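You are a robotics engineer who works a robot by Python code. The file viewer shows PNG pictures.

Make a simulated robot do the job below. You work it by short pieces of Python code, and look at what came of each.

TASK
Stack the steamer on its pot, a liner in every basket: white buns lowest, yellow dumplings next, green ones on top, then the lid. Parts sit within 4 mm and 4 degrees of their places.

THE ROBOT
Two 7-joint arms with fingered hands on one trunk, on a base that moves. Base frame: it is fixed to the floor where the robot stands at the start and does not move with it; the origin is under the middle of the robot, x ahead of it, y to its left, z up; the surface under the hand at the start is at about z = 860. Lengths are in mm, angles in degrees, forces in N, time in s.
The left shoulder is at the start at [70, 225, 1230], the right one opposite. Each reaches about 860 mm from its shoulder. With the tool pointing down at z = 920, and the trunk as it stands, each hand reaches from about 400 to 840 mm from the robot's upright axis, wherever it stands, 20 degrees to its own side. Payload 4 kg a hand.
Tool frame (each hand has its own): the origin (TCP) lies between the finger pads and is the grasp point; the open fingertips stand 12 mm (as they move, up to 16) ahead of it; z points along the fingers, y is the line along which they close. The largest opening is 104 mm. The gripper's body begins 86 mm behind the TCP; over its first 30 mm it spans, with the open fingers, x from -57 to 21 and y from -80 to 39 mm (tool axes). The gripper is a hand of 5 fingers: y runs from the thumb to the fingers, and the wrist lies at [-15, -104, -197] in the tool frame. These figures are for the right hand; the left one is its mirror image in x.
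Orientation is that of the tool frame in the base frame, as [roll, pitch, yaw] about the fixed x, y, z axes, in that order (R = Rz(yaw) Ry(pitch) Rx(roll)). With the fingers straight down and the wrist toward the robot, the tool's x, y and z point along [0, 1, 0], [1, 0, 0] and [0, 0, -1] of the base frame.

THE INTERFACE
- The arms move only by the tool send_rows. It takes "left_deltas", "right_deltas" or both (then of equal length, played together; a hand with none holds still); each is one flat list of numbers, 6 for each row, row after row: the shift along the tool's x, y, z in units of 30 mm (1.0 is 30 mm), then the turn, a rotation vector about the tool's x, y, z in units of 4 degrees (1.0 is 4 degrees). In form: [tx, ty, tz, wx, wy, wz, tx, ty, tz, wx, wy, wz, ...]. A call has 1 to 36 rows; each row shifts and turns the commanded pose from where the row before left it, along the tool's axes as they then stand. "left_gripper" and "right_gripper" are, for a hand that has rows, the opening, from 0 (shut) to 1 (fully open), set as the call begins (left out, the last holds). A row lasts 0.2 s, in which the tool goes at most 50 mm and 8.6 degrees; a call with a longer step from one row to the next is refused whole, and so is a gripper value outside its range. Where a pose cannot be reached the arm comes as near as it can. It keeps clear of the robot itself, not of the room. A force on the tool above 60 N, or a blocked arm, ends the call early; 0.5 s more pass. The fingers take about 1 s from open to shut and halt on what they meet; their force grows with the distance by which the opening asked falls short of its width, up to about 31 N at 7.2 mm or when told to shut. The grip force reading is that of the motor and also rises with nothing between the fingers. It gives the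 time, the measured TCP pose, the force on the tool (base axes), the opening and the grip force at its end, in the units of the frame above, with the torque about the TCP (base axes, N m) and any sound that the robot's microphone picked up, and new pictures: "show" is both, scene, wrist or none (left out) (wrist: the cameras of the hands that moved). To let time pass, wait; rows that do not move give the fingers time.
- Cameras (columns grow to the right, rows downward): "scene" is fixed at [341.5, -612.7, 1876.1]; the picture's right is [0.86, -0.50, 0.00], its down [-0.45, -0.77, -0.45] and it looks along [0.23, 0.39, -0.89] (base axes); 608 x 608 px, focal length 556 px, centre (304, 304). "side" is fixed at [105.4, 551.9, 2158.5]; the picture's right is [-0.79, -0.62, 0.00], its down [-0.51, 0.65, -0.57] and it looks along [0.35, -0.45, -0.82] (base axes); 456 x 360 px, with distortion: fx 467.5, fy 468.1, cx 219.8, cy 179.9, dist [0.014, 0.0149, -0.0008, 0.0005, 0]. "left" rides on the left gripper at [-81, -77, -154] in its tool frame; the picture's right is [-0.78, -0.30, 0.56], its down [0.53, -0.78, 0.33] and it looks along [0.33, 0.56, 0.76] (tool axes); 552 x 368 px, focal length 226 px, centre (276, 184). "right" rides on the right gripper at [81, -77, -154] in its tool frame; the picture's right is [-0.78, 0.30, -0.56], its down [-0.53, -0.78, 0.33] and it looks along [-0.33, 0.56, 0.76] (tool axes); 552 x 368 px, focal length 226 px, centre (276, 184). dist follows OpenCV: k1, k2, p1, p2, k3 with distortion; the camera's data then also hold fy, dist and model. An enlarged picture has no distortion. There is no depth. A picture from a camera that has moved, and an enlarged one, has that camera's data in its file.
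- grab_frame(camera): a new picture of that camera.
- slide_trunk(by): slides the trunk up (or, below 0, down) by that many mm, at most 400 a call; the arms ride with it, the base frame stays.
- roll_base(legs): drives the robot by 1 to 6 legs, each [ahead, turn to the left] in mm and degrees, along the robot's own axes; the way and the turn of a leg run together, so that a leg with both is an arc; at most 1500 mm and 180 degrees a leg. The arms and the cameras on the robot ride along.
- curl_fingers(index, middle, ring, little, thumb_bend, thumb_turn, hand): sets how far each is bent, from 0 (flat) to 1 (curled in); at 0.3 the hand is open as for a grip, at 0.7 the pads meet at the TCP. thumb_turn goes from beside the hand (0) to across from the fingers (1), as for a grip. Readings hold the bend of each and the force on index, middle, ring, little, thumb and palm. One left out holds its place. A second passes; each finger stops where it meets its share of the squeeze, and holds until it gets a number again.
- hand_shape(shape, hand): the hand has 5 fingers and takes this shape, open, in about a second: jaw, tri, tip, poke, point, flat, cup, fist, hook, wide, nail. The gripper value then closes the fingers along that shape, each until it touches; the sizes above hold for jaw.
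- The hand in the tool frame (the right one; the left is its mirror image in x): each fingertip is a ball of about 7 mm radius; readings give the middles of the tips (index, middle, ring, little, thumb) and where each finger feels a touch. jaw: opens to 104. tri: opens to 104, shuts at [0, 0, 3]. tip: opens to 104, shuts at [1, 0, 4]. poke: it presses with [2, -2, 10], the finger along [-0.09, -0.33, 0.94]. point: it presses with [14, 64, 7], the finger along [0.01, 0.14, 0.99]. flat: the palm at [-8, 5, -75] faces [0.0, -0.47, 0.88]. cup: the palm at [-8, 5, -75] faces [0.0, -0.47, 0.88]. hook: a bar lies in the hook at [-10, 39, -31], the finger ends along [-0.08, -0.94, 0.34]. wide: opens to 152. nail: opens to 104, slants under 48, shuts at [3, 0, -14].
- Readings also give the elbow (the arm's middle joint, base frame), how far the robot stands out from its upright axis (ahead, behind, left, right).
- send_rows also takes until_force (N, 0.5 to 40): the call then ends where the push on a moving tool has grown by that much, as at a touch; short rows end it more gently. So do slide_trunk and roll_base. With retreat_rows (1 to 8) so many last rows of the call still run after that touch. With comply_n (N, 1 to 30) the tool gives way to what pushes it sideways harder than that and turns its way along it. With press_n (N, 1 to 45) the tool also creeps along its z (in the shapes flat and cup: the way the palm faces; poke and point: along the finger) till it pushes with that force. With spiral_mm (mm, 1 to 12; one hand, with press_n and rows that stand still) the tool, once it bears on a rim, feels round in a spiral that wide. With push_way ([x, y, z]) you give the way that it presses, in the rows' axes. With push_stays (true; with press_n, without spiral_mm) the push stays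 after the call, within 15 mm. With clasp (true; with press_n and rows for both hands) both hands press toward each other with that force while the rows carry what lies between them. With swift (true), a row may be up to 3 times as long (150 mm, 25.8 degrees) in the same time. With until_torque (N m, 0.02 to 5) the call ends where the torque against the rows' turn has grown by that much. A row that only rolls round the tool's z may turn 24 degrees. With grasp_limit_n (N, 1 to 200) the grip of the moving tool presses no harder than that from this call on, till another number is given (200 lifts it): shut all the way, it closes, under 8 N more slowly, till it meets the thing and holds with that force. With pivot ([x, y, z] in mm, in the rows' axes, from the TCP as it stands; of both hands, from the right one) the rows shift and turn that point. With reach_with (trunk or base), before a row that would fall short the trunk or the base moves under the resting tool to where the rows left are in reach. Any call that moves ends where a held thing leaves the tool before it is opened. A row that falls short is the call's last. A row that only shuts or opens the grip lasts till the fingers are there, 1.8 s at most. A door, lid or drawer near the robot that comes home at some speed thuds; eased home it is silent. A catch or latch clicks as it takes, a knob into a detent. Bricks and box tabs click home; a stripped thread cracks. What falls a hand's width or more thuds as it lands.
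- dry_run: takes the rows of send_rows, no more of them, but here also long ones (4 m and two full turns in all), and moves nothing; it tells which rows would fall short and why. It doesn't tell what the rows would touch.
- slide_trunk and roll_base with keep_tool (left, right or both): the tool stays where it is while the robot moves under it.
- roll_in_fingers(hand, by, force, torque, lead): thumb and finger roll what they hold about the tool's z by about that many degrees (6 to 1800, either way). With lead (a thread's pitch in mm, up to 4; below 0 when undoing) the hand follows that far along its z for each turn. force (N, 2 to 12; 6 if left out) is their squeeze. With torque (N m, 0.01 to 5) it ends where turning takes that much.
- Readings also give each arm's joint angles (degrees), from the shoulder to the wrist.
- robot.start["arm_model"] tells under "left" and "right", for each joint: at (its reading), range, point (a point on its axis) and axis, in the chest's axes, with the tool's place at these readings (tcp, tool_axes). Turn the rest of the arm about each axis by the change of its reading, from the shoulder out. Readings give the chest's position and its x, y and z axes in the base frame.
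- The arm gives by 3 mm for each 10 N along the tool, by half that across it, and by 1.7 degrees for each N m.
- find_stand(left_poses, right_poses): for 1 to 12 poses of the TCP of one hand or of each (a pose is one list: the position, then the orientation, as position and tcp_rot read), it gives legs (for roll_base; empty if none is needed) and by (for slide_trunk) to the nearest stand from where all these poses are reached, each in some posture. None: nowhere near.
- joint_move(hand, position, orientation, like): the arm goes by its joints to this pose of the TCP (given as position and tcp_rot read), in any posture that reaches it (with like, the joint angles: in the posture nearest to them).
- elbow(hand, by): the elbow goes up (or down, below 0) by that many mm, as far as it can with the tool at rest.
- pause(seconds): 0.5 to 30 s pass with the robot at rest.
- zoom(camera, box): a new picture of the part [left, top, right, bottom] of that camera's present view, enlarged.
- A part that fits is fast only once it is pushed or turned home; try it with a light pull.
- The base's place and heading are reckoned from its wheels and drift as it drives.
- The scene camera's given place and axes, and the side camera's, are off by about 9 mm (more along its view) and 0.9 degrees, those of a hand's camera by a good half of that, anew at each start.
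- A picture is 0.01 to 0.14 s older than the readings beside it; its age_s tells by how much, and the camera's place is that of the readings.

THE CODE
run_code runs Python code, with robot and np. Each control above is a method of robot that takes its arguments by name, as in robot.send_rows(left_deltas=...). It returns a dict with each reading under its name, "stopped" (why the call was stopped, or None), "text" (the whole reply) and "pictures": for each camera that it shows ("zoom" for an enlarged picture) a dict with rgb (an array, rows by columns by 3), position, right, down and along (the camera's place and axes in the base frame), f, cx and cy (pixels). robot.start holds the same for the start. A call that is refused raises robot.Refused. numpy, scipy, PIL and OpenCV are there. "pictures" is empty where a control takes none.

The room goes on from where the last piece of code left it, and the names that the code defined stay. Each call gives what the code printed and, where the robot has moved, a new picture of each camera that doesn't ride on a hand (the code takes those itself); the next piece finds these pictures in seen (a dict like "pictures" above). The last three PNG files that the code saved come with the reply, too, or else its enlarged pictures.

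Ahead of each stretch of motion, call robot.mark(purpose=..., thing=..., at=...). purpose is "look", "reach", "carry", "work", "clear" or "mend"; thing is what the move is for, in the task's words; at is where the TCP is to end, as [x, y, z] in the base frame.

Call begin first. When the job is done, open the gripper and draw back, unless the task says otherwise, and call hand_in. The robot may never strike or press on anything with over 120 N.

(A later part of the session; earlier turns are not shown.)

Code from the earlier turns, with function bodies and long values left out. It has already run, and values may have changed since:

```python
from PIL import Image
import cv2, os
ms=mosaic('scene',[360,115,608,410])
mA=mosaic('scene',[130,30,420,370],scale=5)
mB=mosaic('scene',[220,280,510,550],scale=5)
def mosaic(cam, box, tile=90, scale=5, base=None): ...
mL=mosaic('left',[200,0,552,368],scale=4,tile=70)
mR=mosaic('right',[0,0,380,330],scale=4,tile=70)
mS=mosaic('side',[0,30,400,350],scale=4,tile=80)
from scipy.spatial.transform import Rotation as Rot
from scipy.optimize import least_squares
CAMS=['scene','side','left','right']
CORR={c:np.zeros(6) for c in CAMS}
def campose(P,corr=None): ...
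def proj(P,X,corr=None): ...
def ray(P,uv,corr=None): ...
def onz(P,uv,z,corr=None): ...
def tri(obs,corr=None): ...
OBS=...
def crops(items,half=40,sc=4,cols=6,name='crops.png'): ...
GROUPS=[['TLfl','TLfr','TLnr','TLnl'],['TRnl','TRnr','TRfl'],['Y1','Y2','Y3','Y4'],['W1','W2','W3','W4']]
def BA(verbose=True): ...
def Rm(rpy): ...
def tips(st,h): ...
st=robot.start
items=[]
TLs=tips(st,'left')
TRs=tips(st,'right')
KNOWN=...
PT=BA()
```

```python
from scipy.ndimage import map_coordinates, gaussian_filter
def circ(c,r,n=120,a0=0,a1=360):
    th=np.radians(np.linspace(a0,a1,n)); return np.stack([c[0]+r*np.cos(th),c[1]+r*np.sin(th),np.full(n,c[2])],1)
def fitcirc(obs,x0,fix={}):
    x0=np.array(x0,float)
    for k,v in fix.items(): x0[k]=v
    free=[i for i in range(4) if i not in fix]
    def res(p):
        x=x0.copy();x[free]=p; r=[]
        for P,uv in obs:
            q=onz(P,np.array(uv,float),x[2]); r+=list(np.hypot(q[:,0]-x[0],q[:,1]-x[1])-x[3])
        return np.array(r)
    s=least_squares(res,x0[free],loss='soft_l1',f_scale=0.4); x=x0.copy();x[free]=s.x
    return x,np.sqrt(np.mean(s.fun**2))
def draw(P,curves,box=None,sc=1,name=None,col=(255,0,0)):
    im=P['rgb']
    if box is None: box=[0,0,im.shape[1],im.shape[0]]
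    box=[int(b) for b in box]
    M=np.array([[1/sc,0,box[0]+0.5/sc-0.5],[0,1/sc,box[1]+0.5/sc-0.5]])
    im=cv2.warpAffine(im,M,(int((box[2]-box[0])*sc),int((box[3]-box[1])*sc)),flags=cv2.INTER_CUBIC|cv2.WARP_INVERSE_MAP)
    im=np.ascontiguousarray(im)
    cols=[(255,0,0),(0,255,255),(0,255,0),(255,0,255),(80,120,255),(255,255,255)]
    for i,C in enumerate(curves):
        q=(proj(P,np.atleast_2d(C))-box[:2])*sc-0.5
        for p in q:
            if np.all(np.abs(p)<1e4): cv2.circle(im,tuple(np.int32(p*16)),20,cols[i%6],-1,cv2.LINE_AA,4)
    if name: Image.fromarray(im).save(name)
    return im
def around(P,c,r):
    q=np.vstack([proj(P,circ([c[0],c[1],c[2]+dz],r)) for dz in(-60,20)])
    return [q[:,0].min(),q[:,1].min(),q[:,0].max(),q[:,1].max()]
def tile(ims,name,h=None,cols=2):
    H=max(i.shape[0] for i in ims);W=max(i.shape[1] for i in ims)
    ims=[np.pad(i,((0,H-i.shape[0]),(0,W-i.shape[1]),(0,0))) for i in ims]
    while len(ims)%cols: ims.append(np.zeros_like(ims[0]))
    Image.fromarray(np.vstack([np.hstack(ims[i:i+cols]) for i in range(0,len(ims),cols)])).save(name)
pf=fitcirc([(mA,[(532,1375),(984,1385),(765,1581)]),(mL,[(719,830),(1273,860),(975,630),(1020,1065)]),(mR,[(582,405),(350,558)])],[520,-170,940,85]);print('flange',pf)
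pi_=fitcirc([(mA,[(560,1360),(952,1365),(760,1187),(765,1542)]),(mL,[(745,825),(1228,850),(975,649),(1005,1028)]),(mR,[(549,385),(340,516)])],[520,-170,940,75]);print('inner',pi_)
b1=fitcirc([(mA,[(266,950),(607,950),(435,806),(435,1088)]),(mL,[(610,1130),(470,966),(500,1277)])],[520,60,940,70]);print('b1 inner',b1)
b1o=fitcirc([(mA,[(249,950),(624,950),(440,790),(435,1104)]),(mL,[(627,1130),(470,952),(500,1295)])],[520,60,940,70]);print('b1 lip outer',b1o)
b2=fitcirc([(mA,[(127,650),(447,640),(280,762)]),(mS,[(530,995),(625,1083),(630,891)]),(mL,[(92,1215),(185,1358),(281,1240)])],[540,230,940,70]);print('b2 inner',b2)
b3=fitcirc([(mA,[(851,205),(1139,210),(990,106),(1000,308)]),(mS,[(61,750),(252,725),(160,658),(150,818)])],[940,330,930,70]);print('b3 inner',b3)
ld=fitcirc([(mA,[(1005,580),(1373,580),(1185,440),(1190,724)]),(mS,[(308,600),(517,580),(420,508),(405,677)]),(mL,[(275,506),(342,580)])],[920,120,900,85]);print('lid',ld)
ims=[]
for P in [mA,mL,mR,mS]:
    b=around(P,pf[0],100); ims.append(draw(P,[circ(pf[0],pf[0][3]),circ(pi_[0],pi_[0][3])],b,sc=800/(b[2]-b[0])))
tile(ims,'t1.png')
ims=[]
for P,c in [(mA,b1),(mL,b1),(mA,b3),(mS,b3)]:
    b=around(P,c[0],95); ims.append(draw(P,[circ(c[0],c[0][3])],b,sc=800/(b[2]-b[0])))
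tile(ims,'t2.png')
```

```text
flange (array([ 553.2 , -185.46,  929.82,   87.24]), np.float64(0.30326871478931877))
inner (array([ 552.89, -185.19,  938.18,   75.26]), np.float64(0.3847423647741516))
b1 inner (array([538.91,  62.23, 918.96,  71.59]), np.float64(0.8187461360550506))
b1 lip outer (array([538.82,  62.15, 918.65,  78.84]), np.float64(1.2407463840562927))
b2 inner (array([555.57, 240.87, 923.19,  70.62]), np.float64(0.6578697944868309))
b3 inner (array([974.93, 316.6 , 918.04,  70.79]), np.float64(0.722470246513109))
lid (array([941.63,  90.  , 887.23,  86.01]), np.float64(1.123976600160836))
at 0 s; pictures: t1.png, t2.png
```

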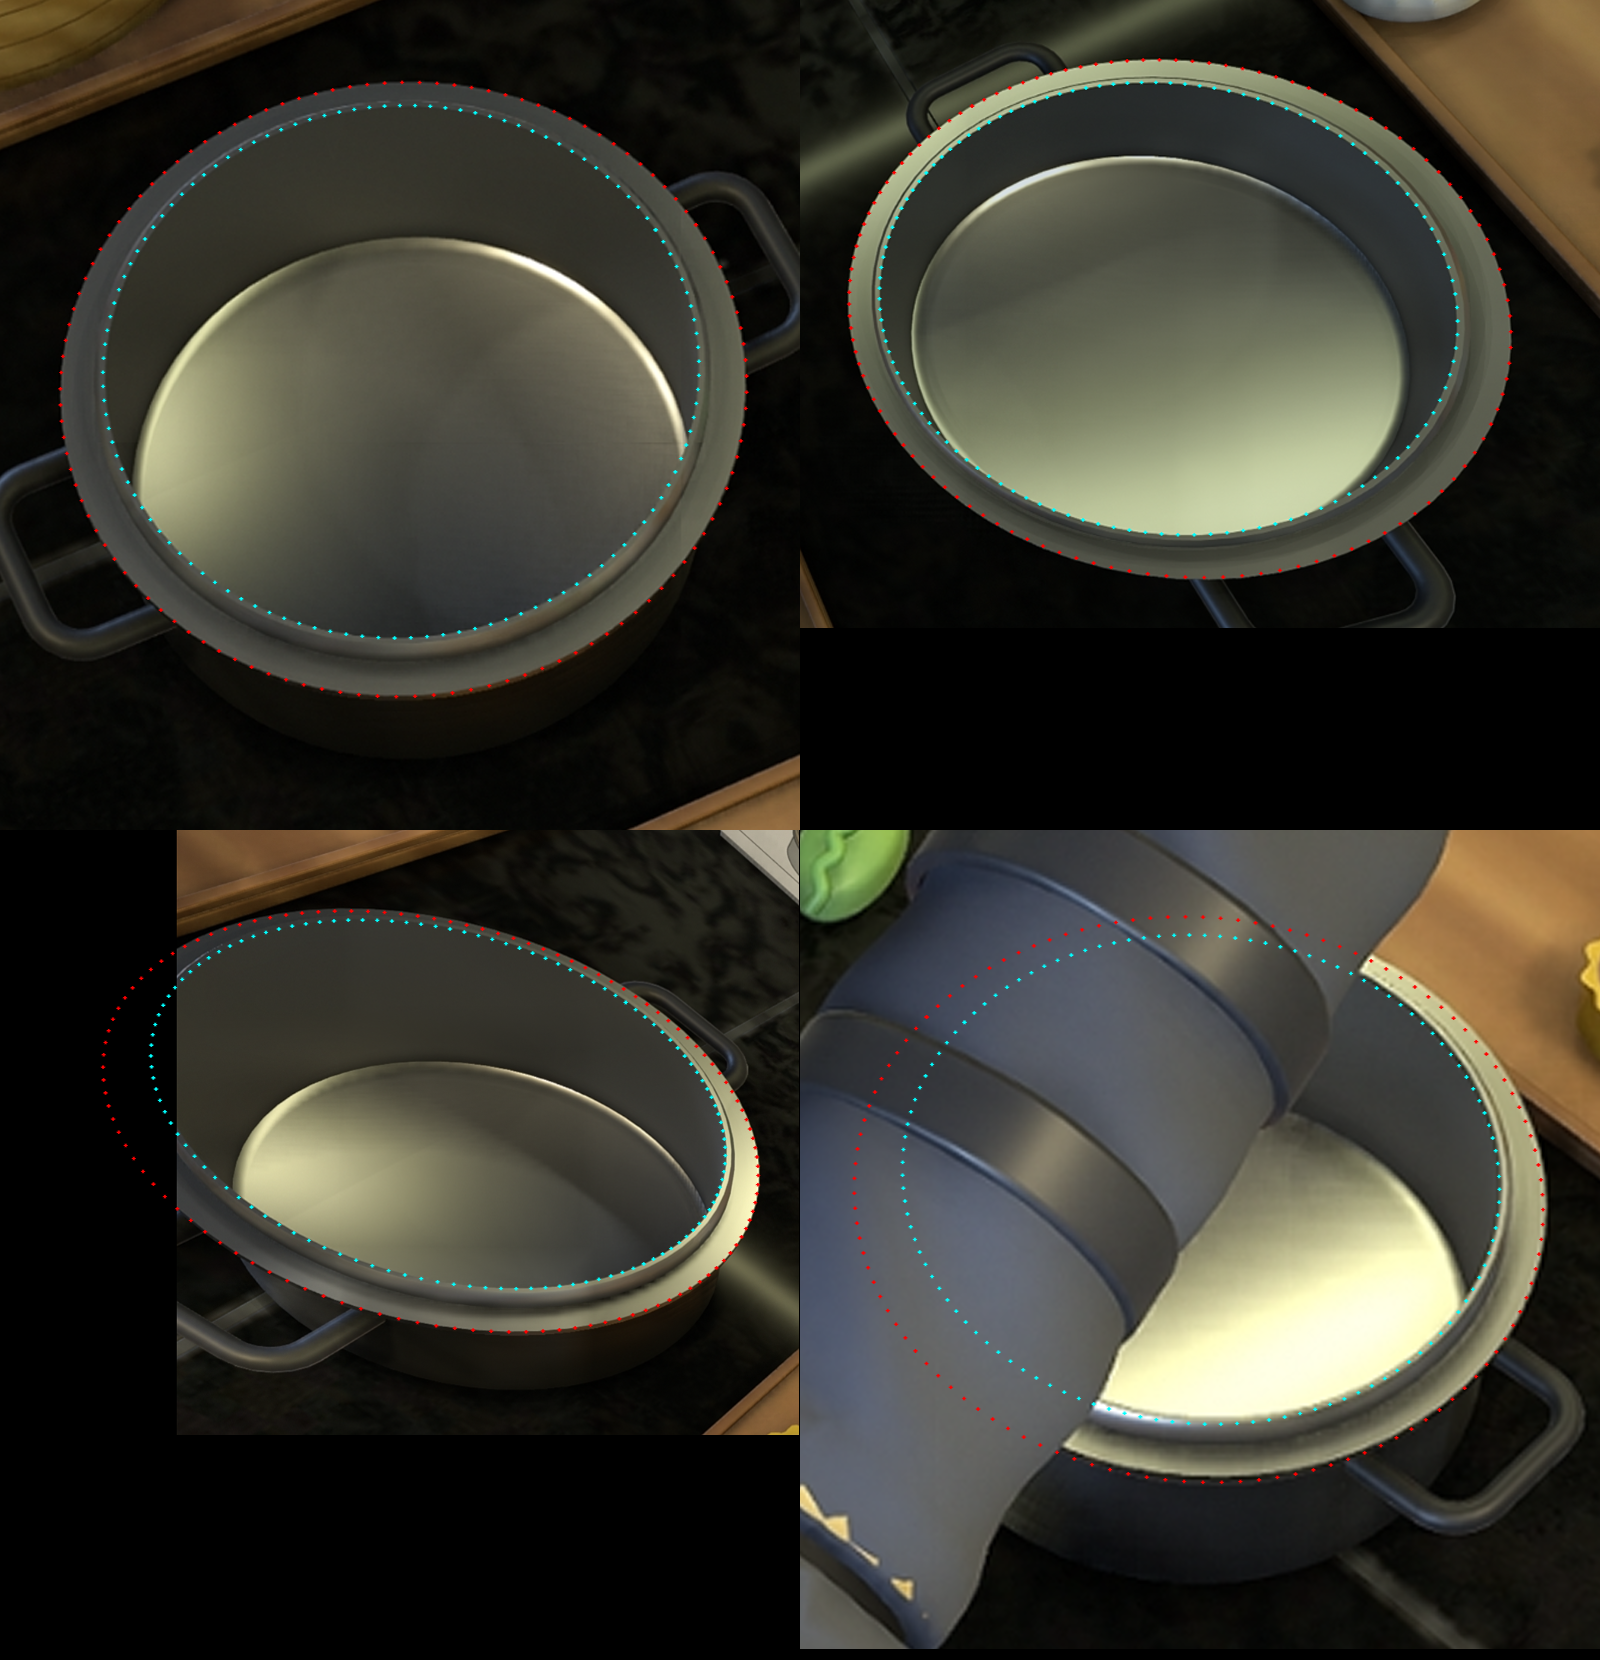

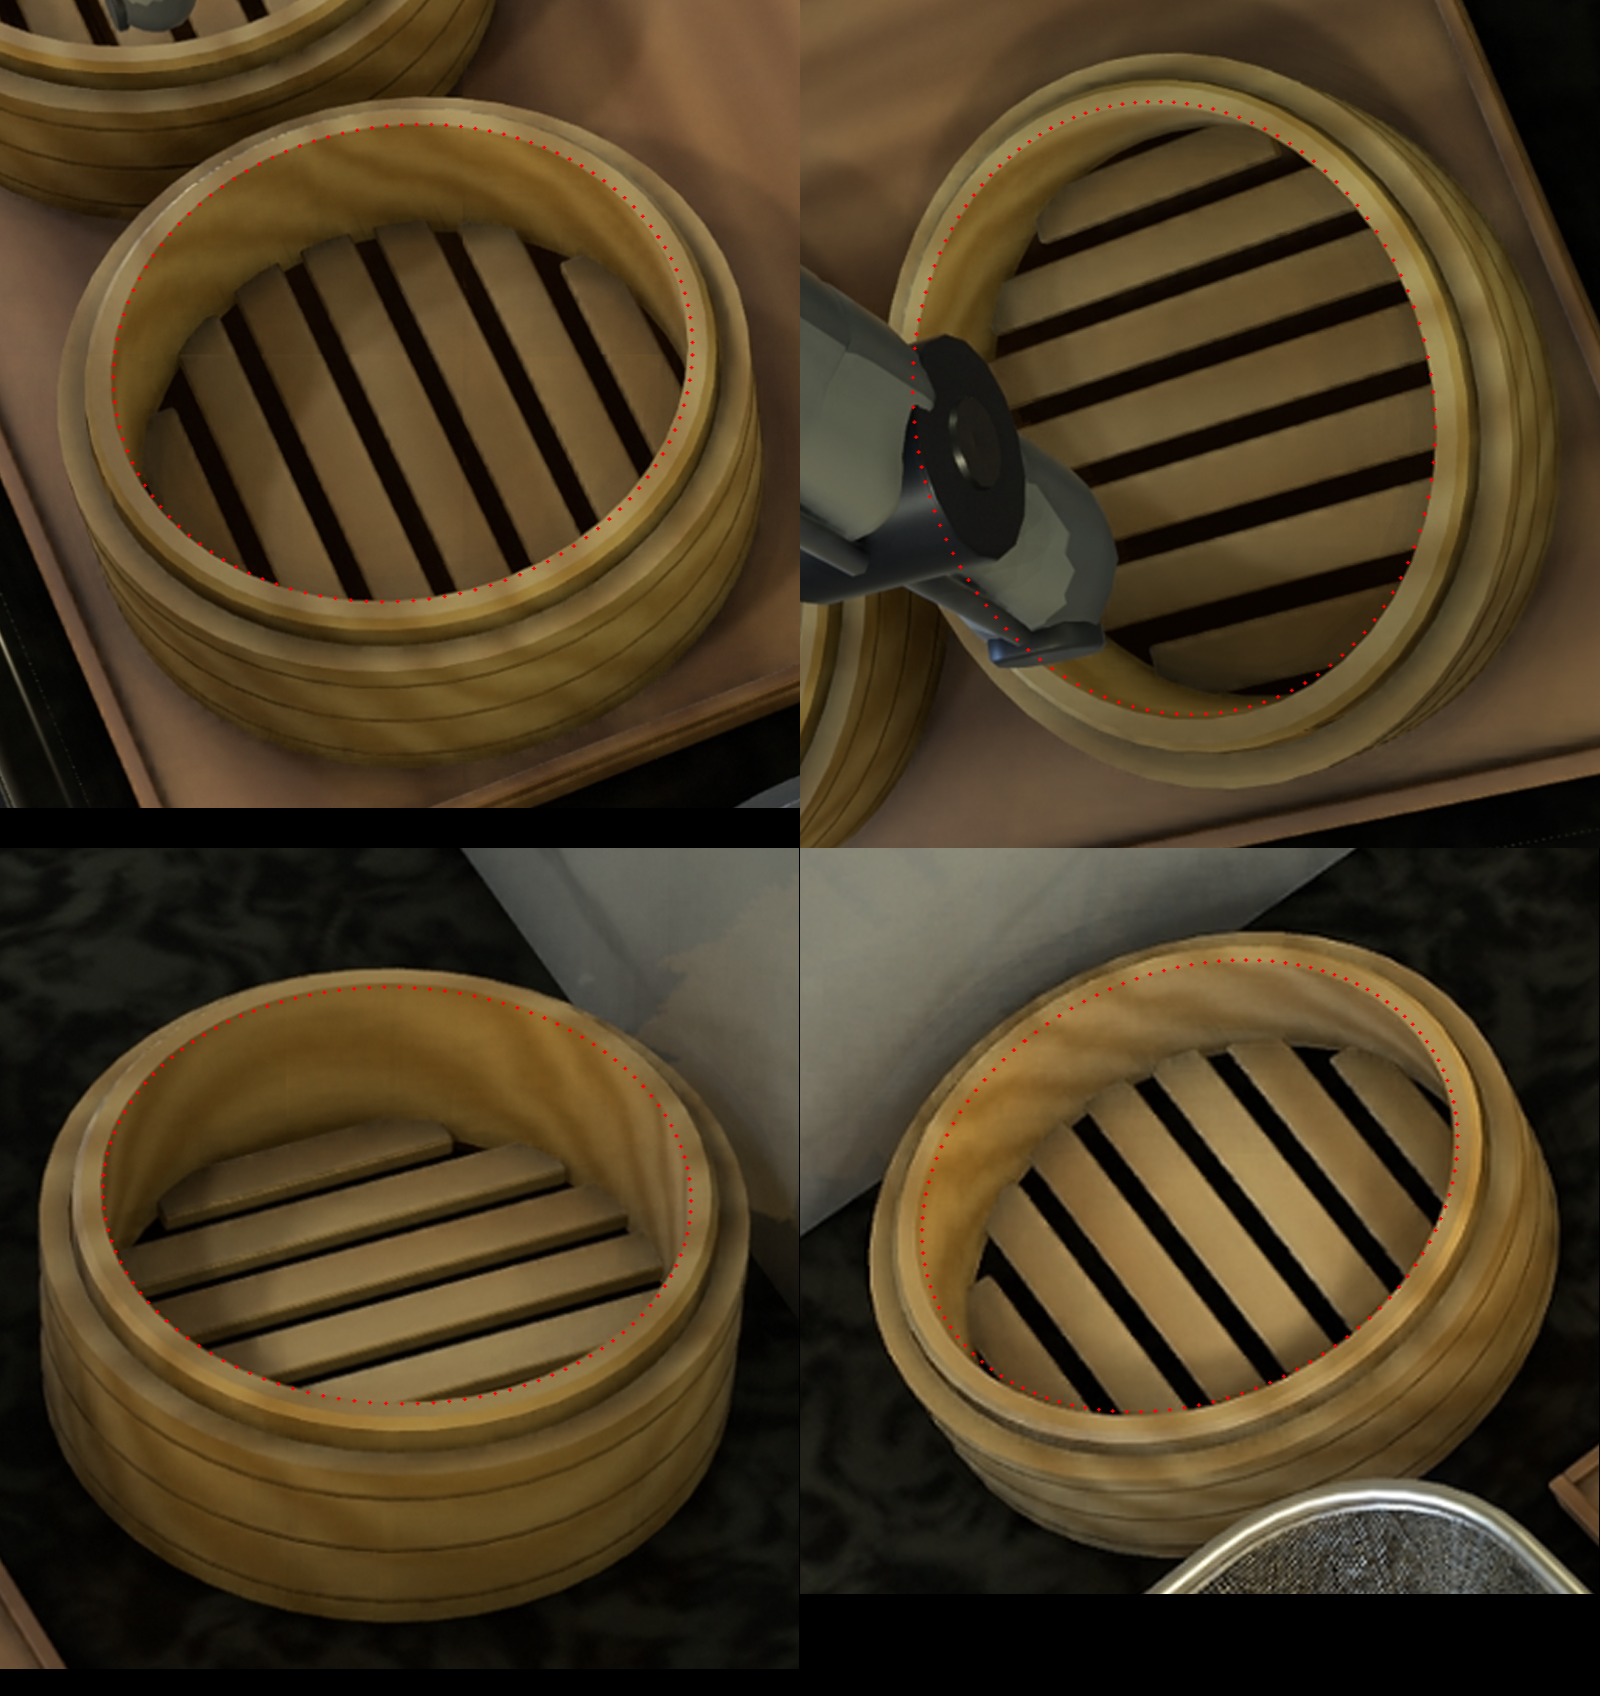

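```python
def sample(P,uv,sig=0.8):
    key='_g%g'%sig
    if key not in P: P[key]=np.stack([gaussian_filter(np.sqrt(P['rgb'][...,i].astype(np.float32)),sig) for i in range(3)])
    return np.stack([map_coordinates(P[key][i],[uv[...,1]-0.5,uv[...,0]-0.5],order=1,mode='nearest') for i in range(3)],-1)
def edges(P,x,w=1.5,a0=0,a1=360,n=120,sign=0,thr=0.12):
    C=circ(x,x[3],n,a0,a1); q=proj(P,C)
    C2=circ(x,x[3],n,a0+0.1,a1+0.1); t=proj(P,C2)-q; t/=np.linalg.norm(t,axis=1)[:,None]
    nr=np.stack([t[:,1],-t[:,0]],1); o=proj(P,circ(x,x[3]+1,n,a0,a1))-q
    nr*=np.sign((nr*o).sum(1))[:,None]
    cam,_=campose(P); pxmm=P['f']/np.linalg.norm(C-cam,axis=1)
    out=[]
    for i in range(n):
        if not(5<q[i,0]<P['rgb'].shape[1]-5 and 5<q[i,1]<P['rgb'].shape[0]-5): continue
        W=w*pxmm[i]; s=np.arange(-W-1,W+1.01,0.25)
        v=np.mean([sample(P,q[i]+s[:,None]*nr[i]+k*t[i]) for k in(-2,-1,0,1,2)],0)
        g=(v[4:]-v[:-4]); gm=np.linalg.norm(g,axis=1)
        if sign: gm=gm*(np.sign(g.sum(1))==sign)
        j=np.argmax(gm)
        if 0<j<len(gm)-1 and gm[j]>thr: out.append(q[i]+s[j+2]*nr[i])
    return np.array(out).reshape(-1,2)
def refine(views,x,fix={},ws=(2,1.2,0.8),sign=0):
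    x=np.array(x,float)
    for w in ws:
        obs=[]
        for v in views:
            P=v[0] if isinstance(v,tuple) else v
            a=v[1:3] if isinstance(v,tuple) else (0,360)
            e=edges(P,x,w,*a,sign=sign)
            if len(e): obs.append((P,e))
        x,r=fitcirc(obs,x,fix)
    return x,round(r,2),[len(o[1]) for o in obs]
POTf=refine([mA,mL,mR],pf[0]);print('pot flange',POTf)
POTi=refine([mA,mL,mR],pi_[0]);print('pot inner',POTi)
B1=refine([mA,mL],[538.9,62.2,921,70.7]);print('B1',B1)
B2=refine([mA,mL,mS],b2[0]);print('B2',B2)
B3=refine([mA,mS],b3[0]);print('B3',B3)
LID=refine([mA,mS,mL],ld[0]);print('LID',LID)
# radial unwrap to read the profile : sample along the direction facing the camera
def ortho(P,c,z,R=100,sc=4):
    g=np.arange(-R,R,1/sc)+0.5/sc
    X=np.stack(np.broadcast_arrays(c[0]-g[:,None],c[1]-g[None,:],np.array(z)),-1)
    q=proj(P,X).astype(np.float32)-0.5
    return cv2.remap(P['rgb'],q[...,0],q[...,1],cv2.INTER_CUBIC)
ims=[]
for P,c in [(mA,B1[0]),(mL,B1[0]),(mA,B3[0]),(mS,B3[0])]:
    b=around(P,c,95); ims.append(draw(P,[circ(c,c[3]),circ(c,76.5),circ(c-[0,0,8,0],86),circ(c-[0,0,54,0],86),circ(c-[0,0,40,0],70.5)],b,sc=800/(b[2]-b[0])))
tile(ims,'t2.png')
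```

```text
pot flange (array([ 553.12, -185.33,  930.39,   87.4 ]), np.float64(0.31), [115, 120, 97])
pot inner (array([ 553.  , -185.27,  938.39,   75.17]), np.float64(0.3), [118, 118, 105])
B1 (array([537.89,  62.05, 920.07,  71.31]), np.float64(0.22), [120, 104])
B2 (array([556.55, 242.66, 923.33,  71.02]), np.float64(0.27), [90, 72, 103])
B3 (array([975.47, 317.93, 917.66,  71.11]), np.float64(0.26), [114, 114])
LID (array([941.7 ,  90.27, 887.35,  86.1 ]), np.float64(0.39), [118, 118, 91])
at 0 s; pictures: t2.png
```

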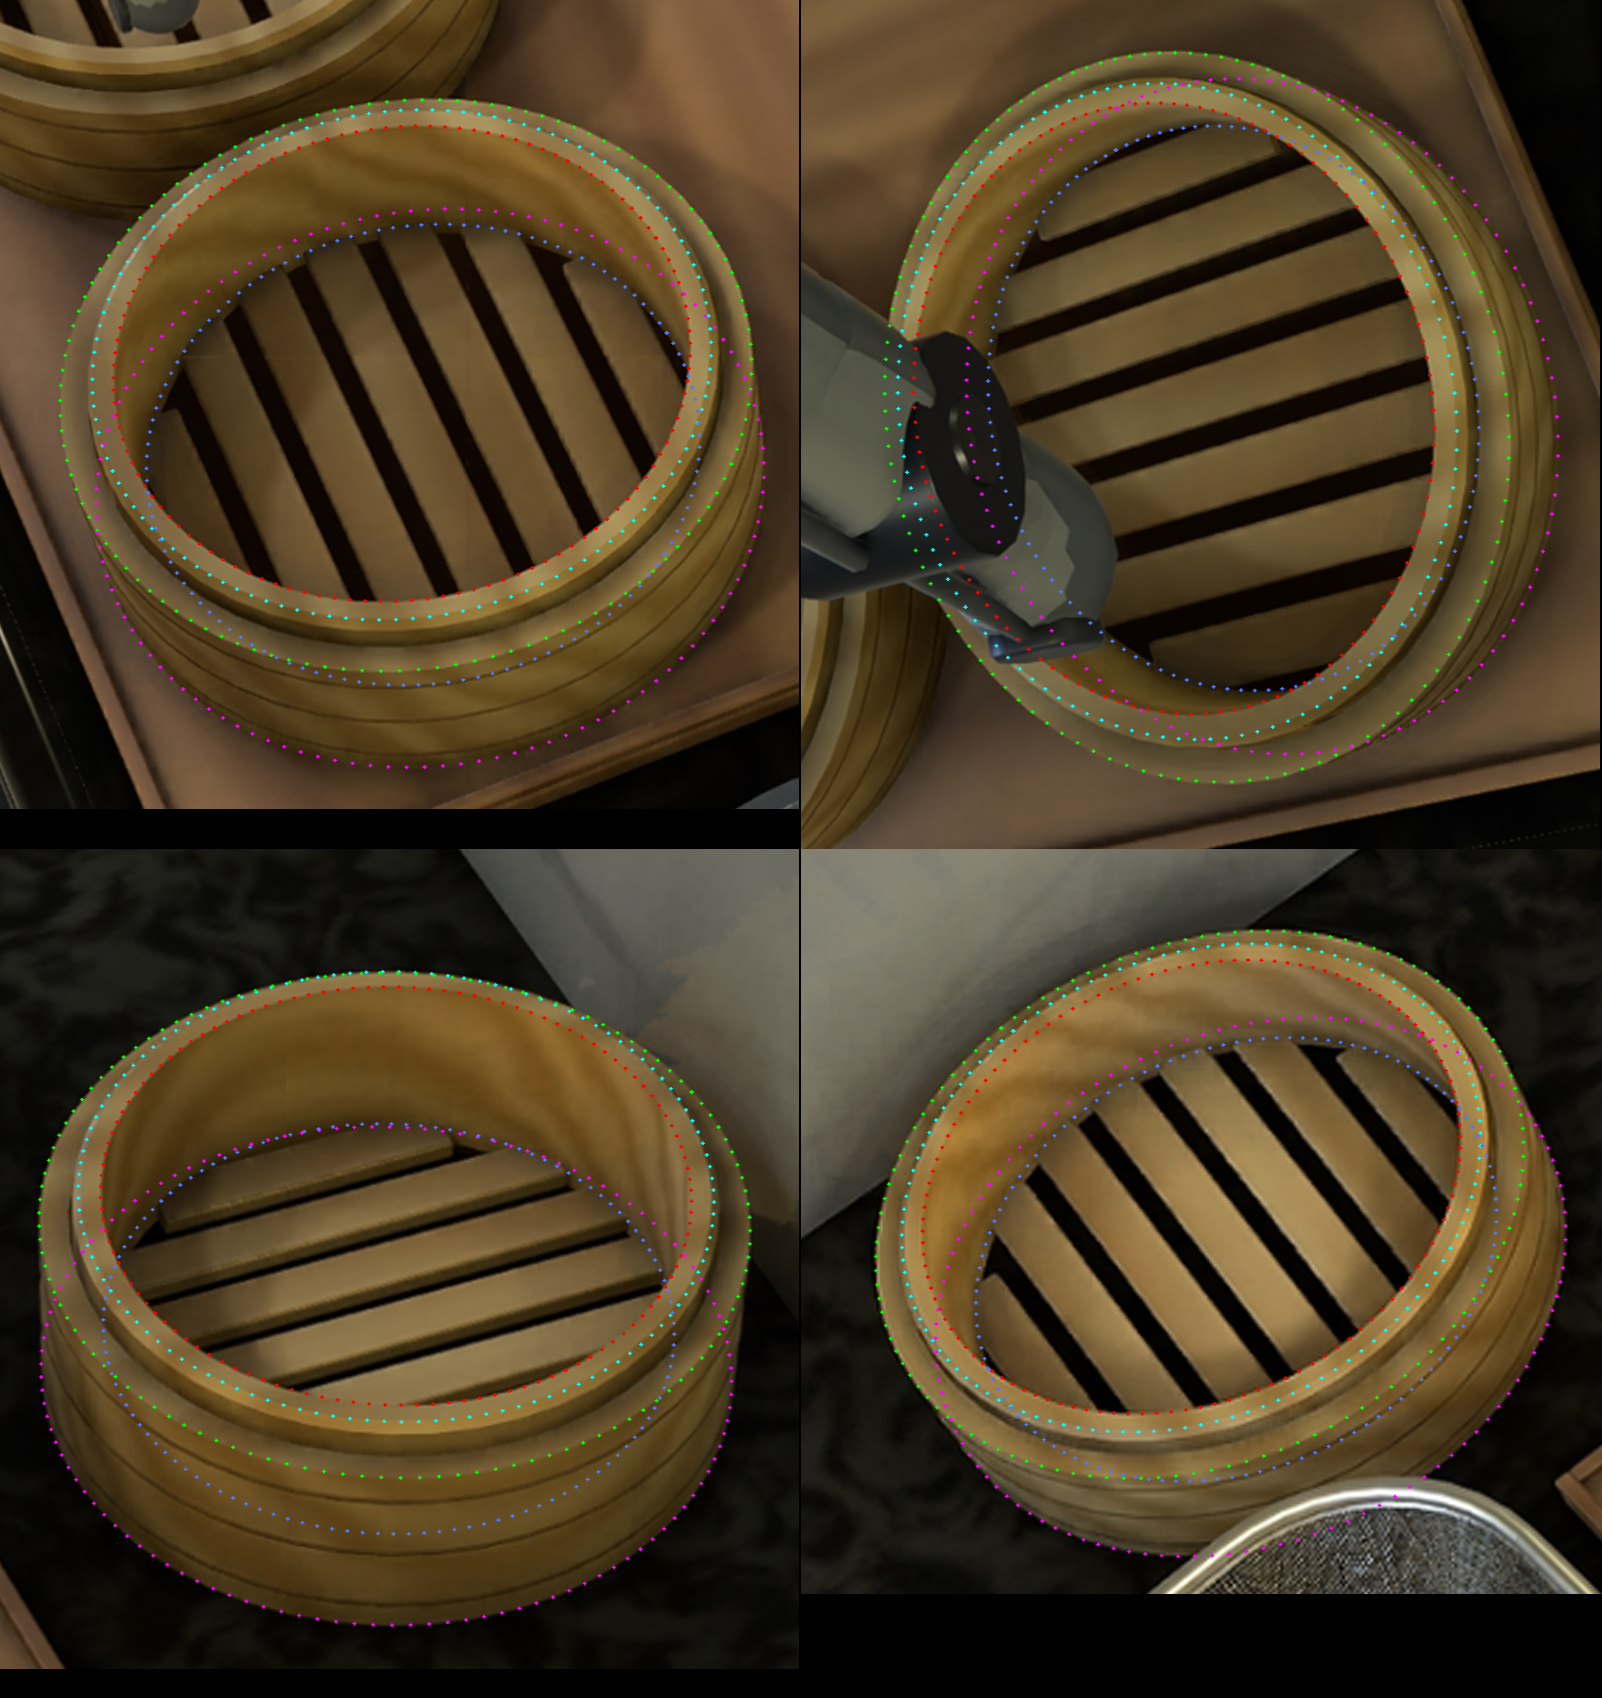

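```python
def slatdir(P,c,z,R=45):
    im=ortho(P,c,z,R=R,sc=4).astype(np.float32).sum(2)
    g=np.arange(-R,R,0.25)+0.125
    X,Y=np.meshgrid(-g,-g,indexing='ij'); m=np.hypot(X,Y)<R
    best=[]
    for a in np.arange(0,180,0.25):
        s=-np.sin(np.radians(a))*X[m]+np.cos(np.radians(a))*Y[m]
        idx=((s+R)*2).astype(int); n=np.bincount(idx); h=np.bincount(idx,im[m])/np.maximum(n,1)
        best.append((np.sum(np.diff(h)**2*np.minimum(n[1:],n[:-1])),a))
    return max(best)[1]
print('B1',slatdir(mA,B1[0],B1[0][2]-39),slatdir(mL,B1[0],B1[0][2]-39))
print('B2',slatdir(mA,B2[0],B2[0][2]-39),slatdir(mS,B2[0],B2[0][2]-39))
print('B3',slatdir(mA,B3[0],B3[0][2]-39),slatdir(mS,B3[0],B3[0][2]-39))
def gridded(P,c,z,R,sc):
    im=np.ascontiguousarray(ortho(P,c,z,R,sc)); im=(255*(im/255.)**0.6).astype(np.uint8)
    n=im.shape[0]//2; cv2.line(im,(n,0),(n,2*n),(0,255,255),1); cv2.line(im,(0,n),(2*n,n),(0,255,255),1); return im
tile([gridded(mA,POTf[0],918,130,3),gridded(mL,POTf[0],918,130,3),gridded(mA,LID[0],885,130,3),gridded(mS,LID[0],885,130,3)],'t1.png')
tl=tri([(ms,((458.3-360)*6,(123-115)*6)),(mL,(255,119))]); tr=tri([(ms,((605.7-360)*6,(311-115)*6)),(mR,(1467,176))]); print(tl,tr,PT['SHbl'])
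Image.fromarray(ms['rgb']).save('ms.png')
```

```text
B1 84.0 84.0
B2 84.0 84.0
B3 170.25 170.0
[ 969.97 -118.06 1127.36] [ 927.05 -536.11 1127.11] [ 820.79 -103.06  869.04]
at 0 s; pictures: t1.png, ms.png
```

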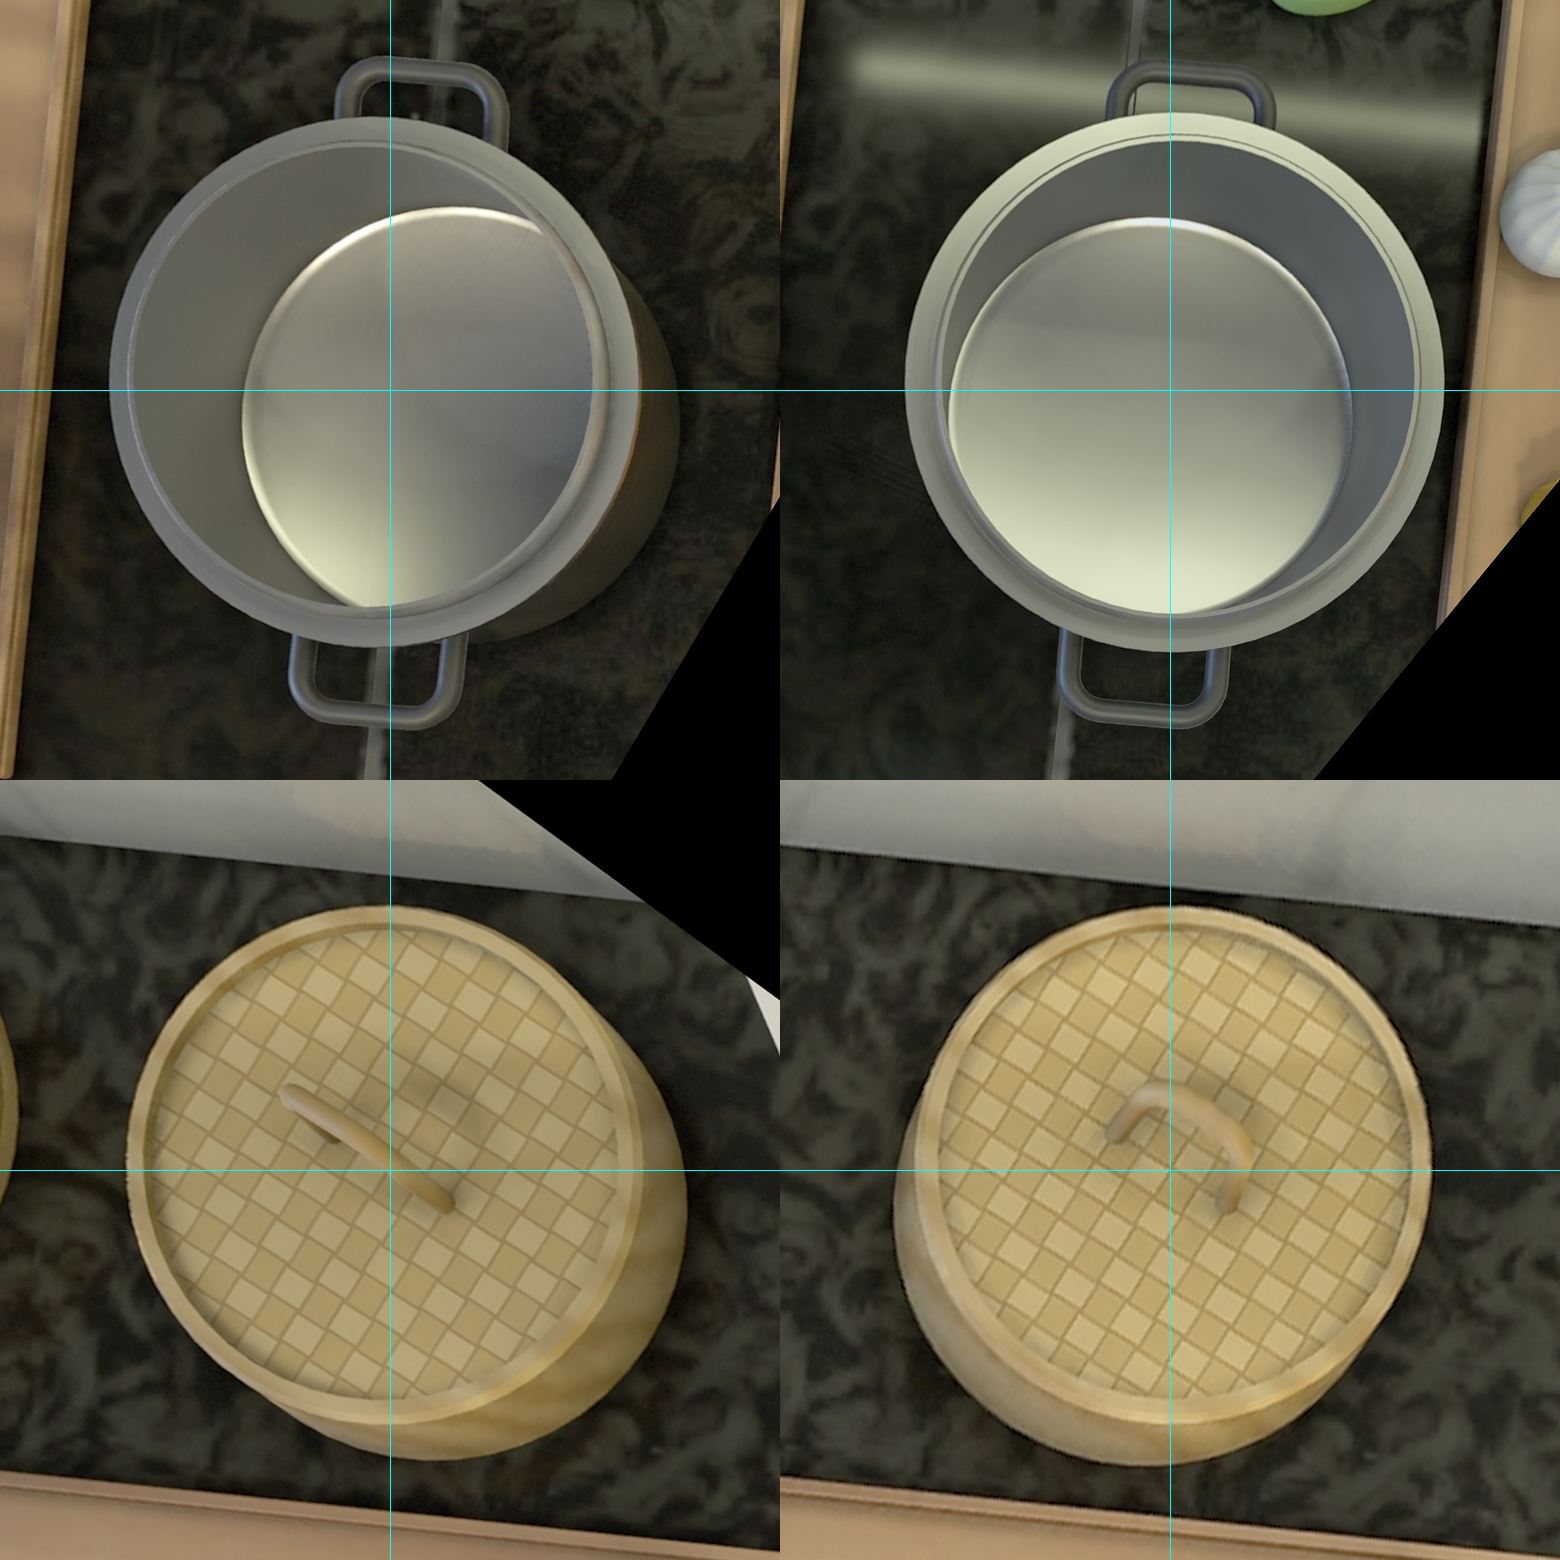

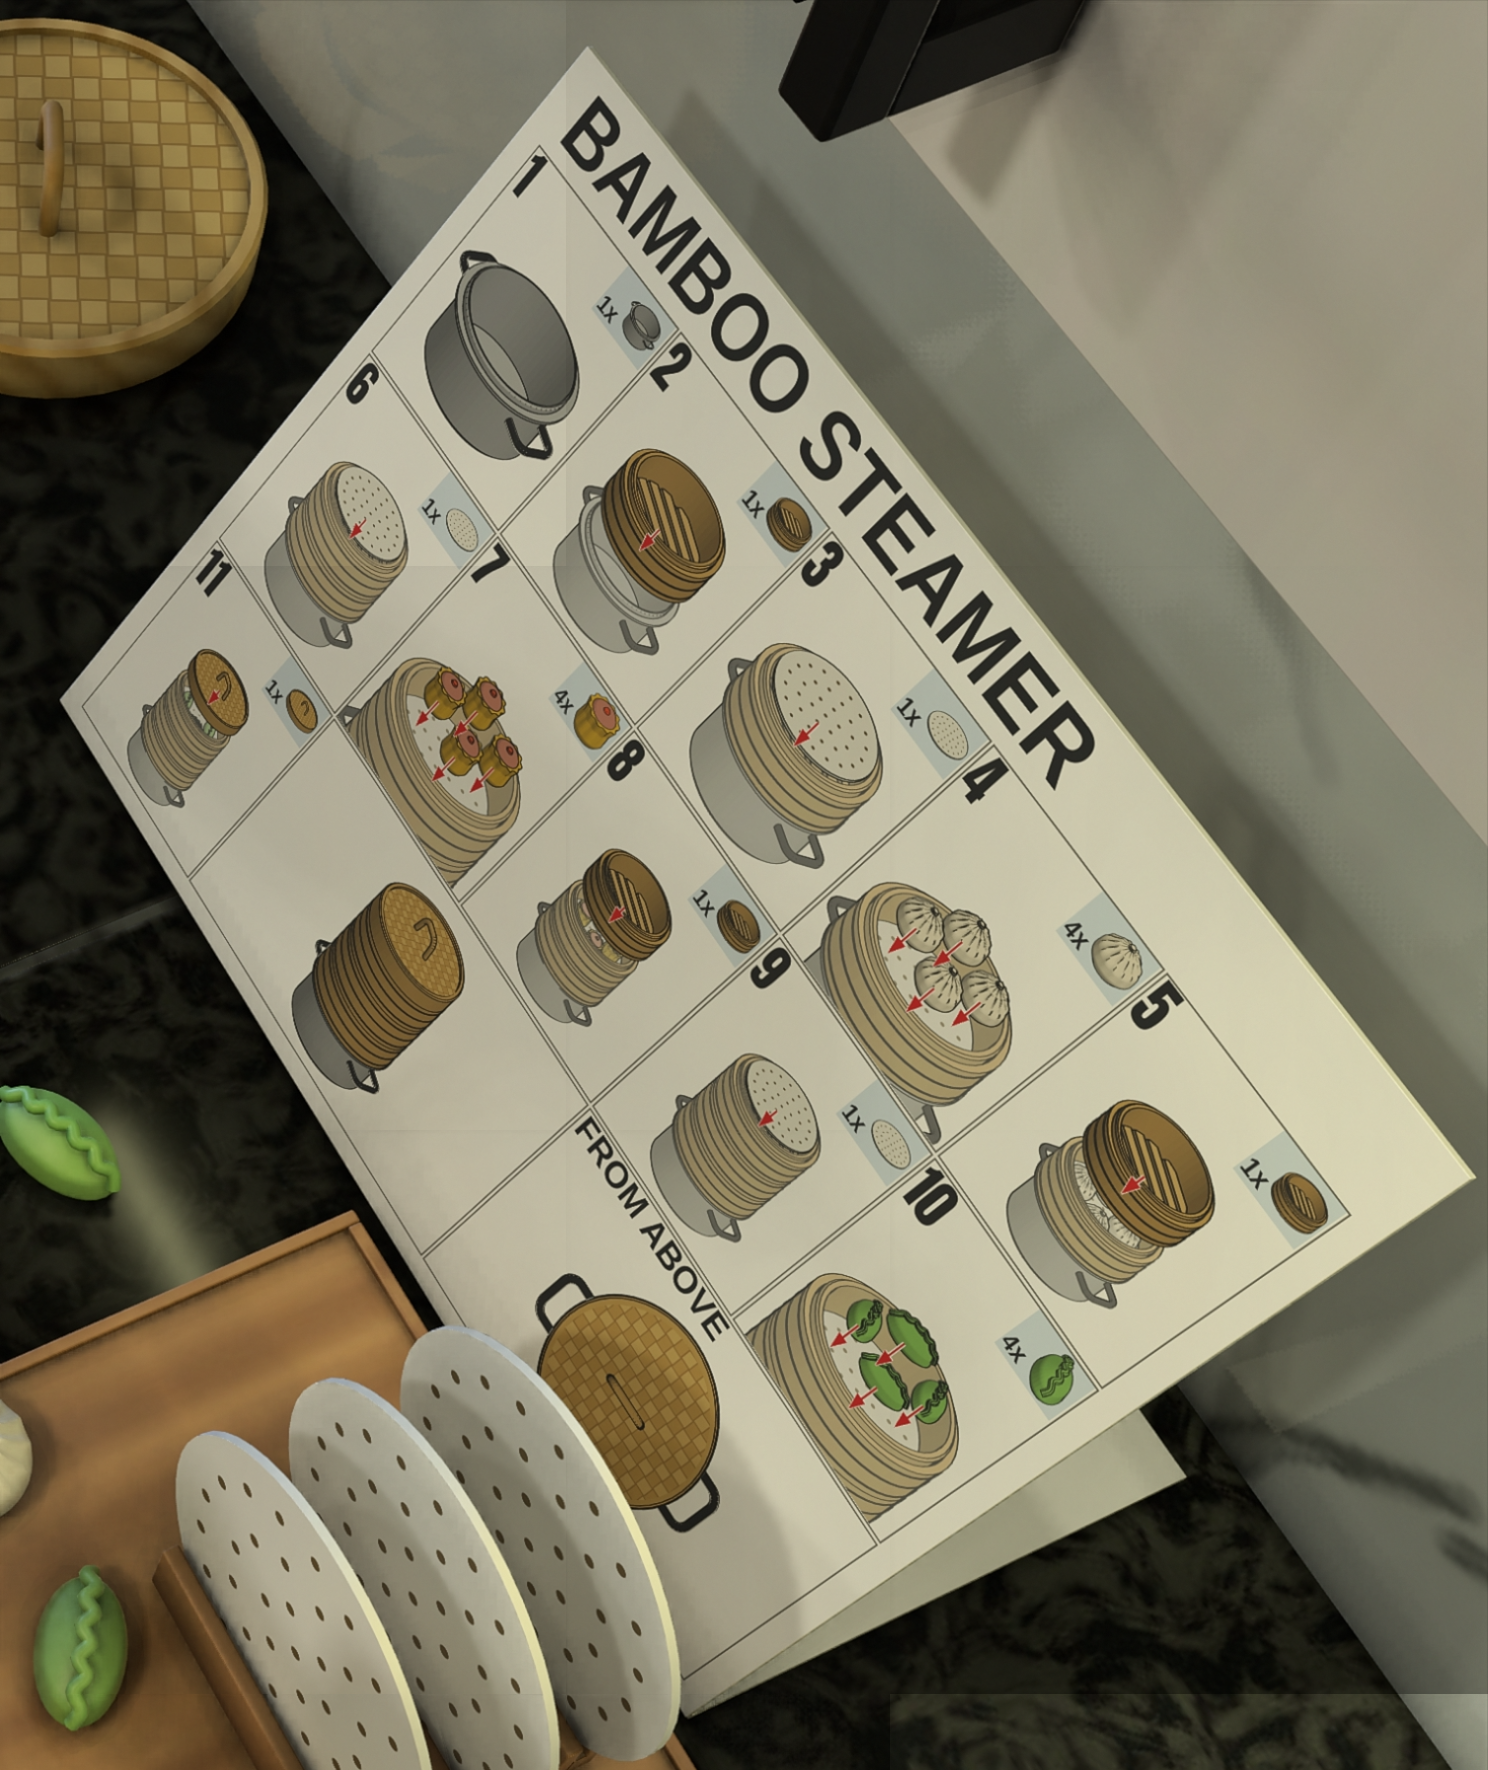

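```python
tl=tri([(ms,(587,46)),(mL,(255,119))]); tr=tri([(ms,(1474,1179)),(mR,(1467,176))]); bl=PT['SHbl']
ex=(tr-tl); Wd=np.linalg.norm(ex); ex/=Wd; ey=bl-tl; print(Wd,np.linalg.norm(ey),ex@ey); ey-=ex*(ex@ey); ey/=np.linalg.norm(ey)
def sheet(P,x0,y0,x1,y1,sc):
    u=np.arange(x0,x1,1/sc)+.5/sc; v=np.arange(y0,y1,1/sc)+.5/sc
    X=tl+u[None,:,None]*ex+v[:,None,None]*ey
    q=proj(P,X).astype(np.float32)-0.5
    return cv2.remap(P['rgb'],q[...,0],q[...,1],cv2.INTER_CUBIC)
p4=sheet(ms,250,50,330,120,10); p7=sheet(ms,88,135,168,205,10); p10=sheet(ms,331,135,411,205,10); p3=sheet(ms,170,45,250,115,10)
tile([p4,p7,p10,p3],'t1.png')
```

```text
420.61915244792664 298.770987779603 0.7735339807648867
at 0 s; pictures: t1.png
```

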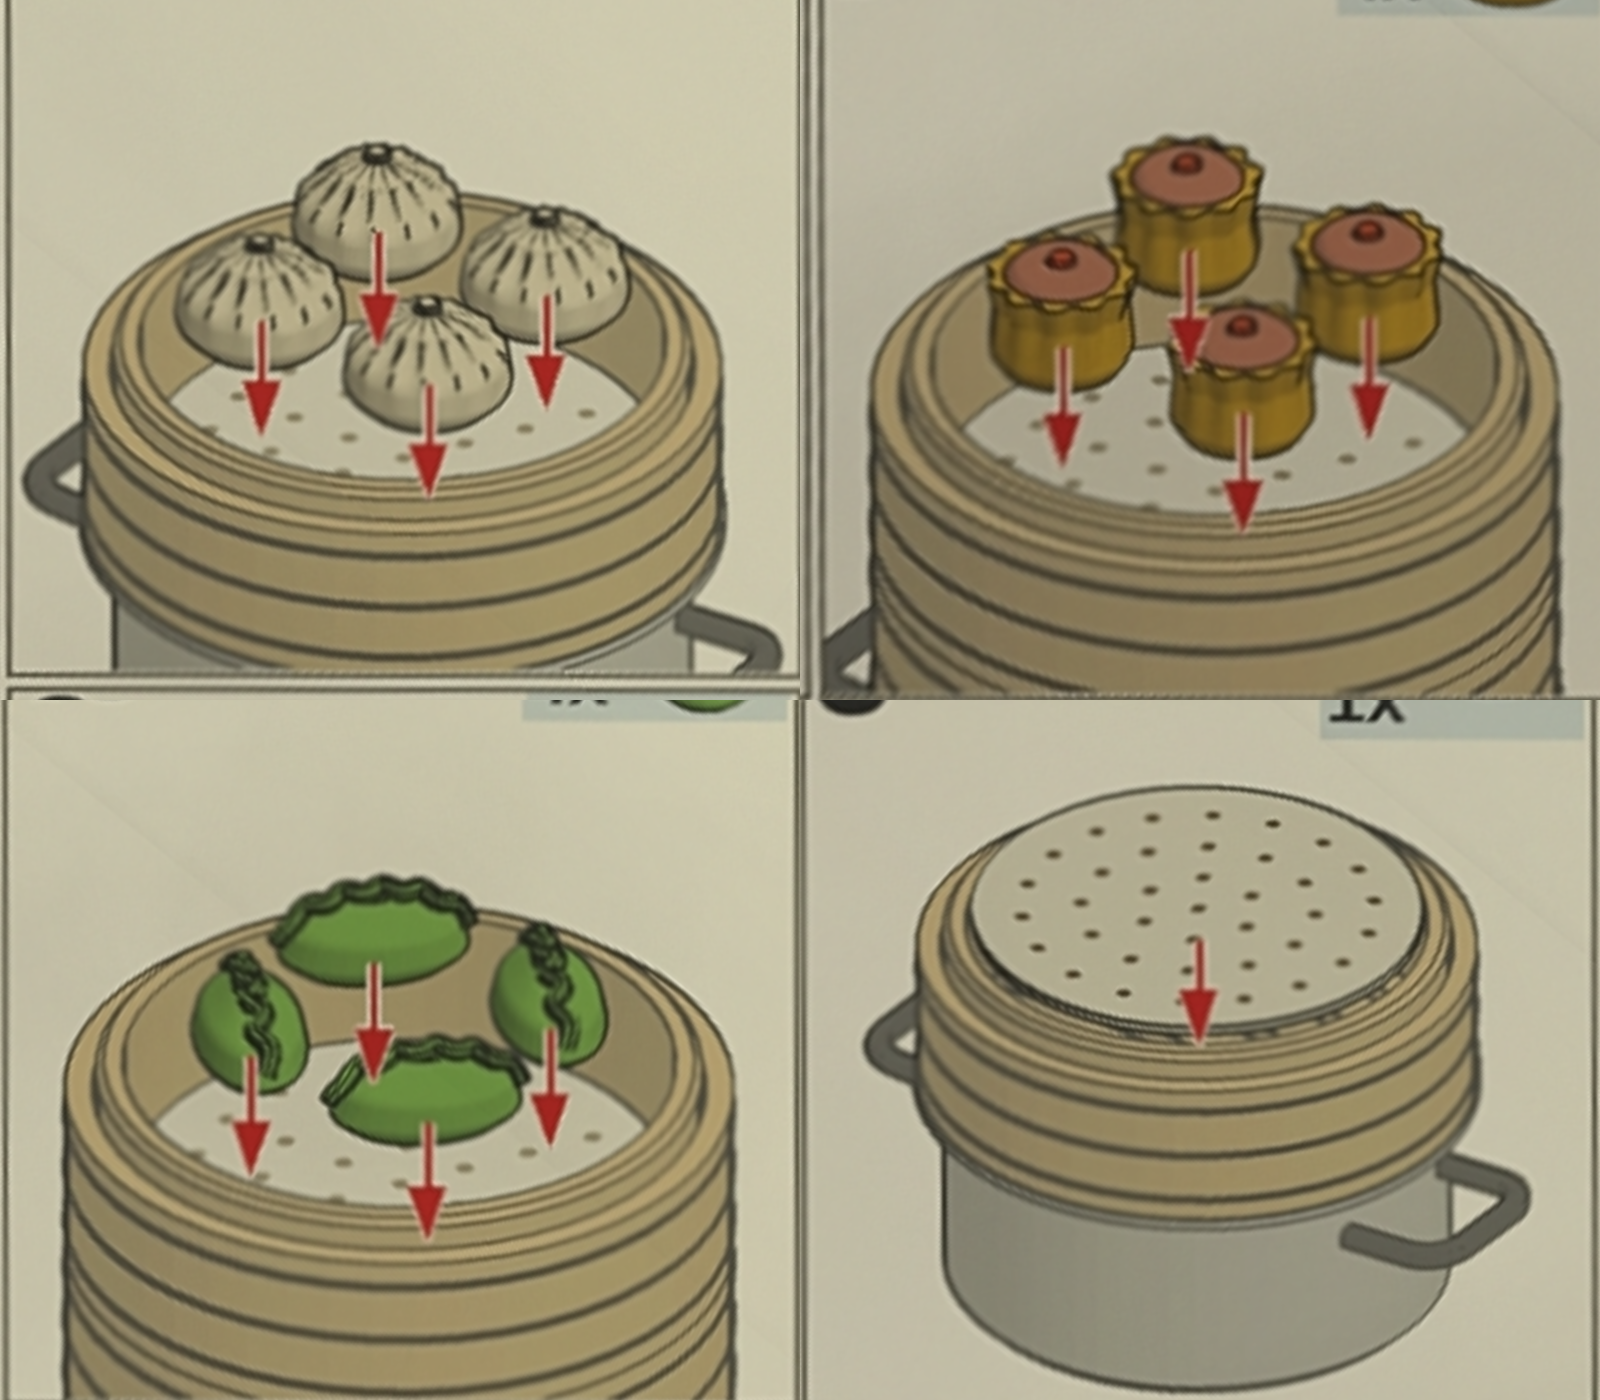

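```python
mB=mosaic('scene',[220,280,510,550],scale=5)
# green dumplings: ridge ends
G={}
G['G0']=[tri([(mB,(703,86)),(mR,(646,308)),(mL,(833,565))]),tri([(mB,(795,165)),(mR,(742,357)),(mL,(907,492))])]
G['G1']=[tri([(mB,(773,486)),(mR,(884,658))]),None]
for nm,uv in [('G0',(748,128)),('G1',(767,549)),('G2',(812,756)),('G3',(1051,899))]:
    print(nm,onz(mB,uv,880))
print(G)
ims=[]
for c in [(733,-230),(640,-410),(630,-485),(680,-570)]:
    pass
cs=[onz(mB,uv,z) for uv,z in [((748,128),875),((767,549),880),((812,756),880),((1051,899),880)]]
ims=[]
for P in [mB,mR,mL,mS]:
    for c in cs:
        q=proj(P,c); d=np.linalg.norm(campose(P)[0]-c); h=45*P['f']/d*1.2
        im=draw(P,[],[q[0]-h,q[1]-h,q[0]+h,q[1]+h],sc=400/(2*h)); ims.append(cv2.resize(im,(400,400)))
tile(ims,'t1.png',cols=4)
full=mosaic('scene',[300,0,608,330],scale=3,tile=150)
fs=mosaic('side',[0,0,260,220],scale=4,tile=110)
fl=mosaic('left',[0,0,330,200],scale=3,tile=110)
fr=mosaic('right',[280,0,552,200],scale=3,tile=110)
tile([full['rgb'],fs['rgb'],fl['rgb'],fr['rgb']],'t2.png')
```

```text
G0 [ 715.03 -257.03  880.  ]
G1 [ 622.76 -407.53  880.  ]
G2 [ 593.11 -480.68  880.  ]
G3 [ 637.27 -566.24  880.  ]
{'G0': [array([ 711.81, -229.28,  874.41]), array([ 725.14, -277.5 ,  873.42])], 'G1': [array([ 616.29, -408.73,  898.04]), None]}
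at 0 s; pictures: t1.png
```

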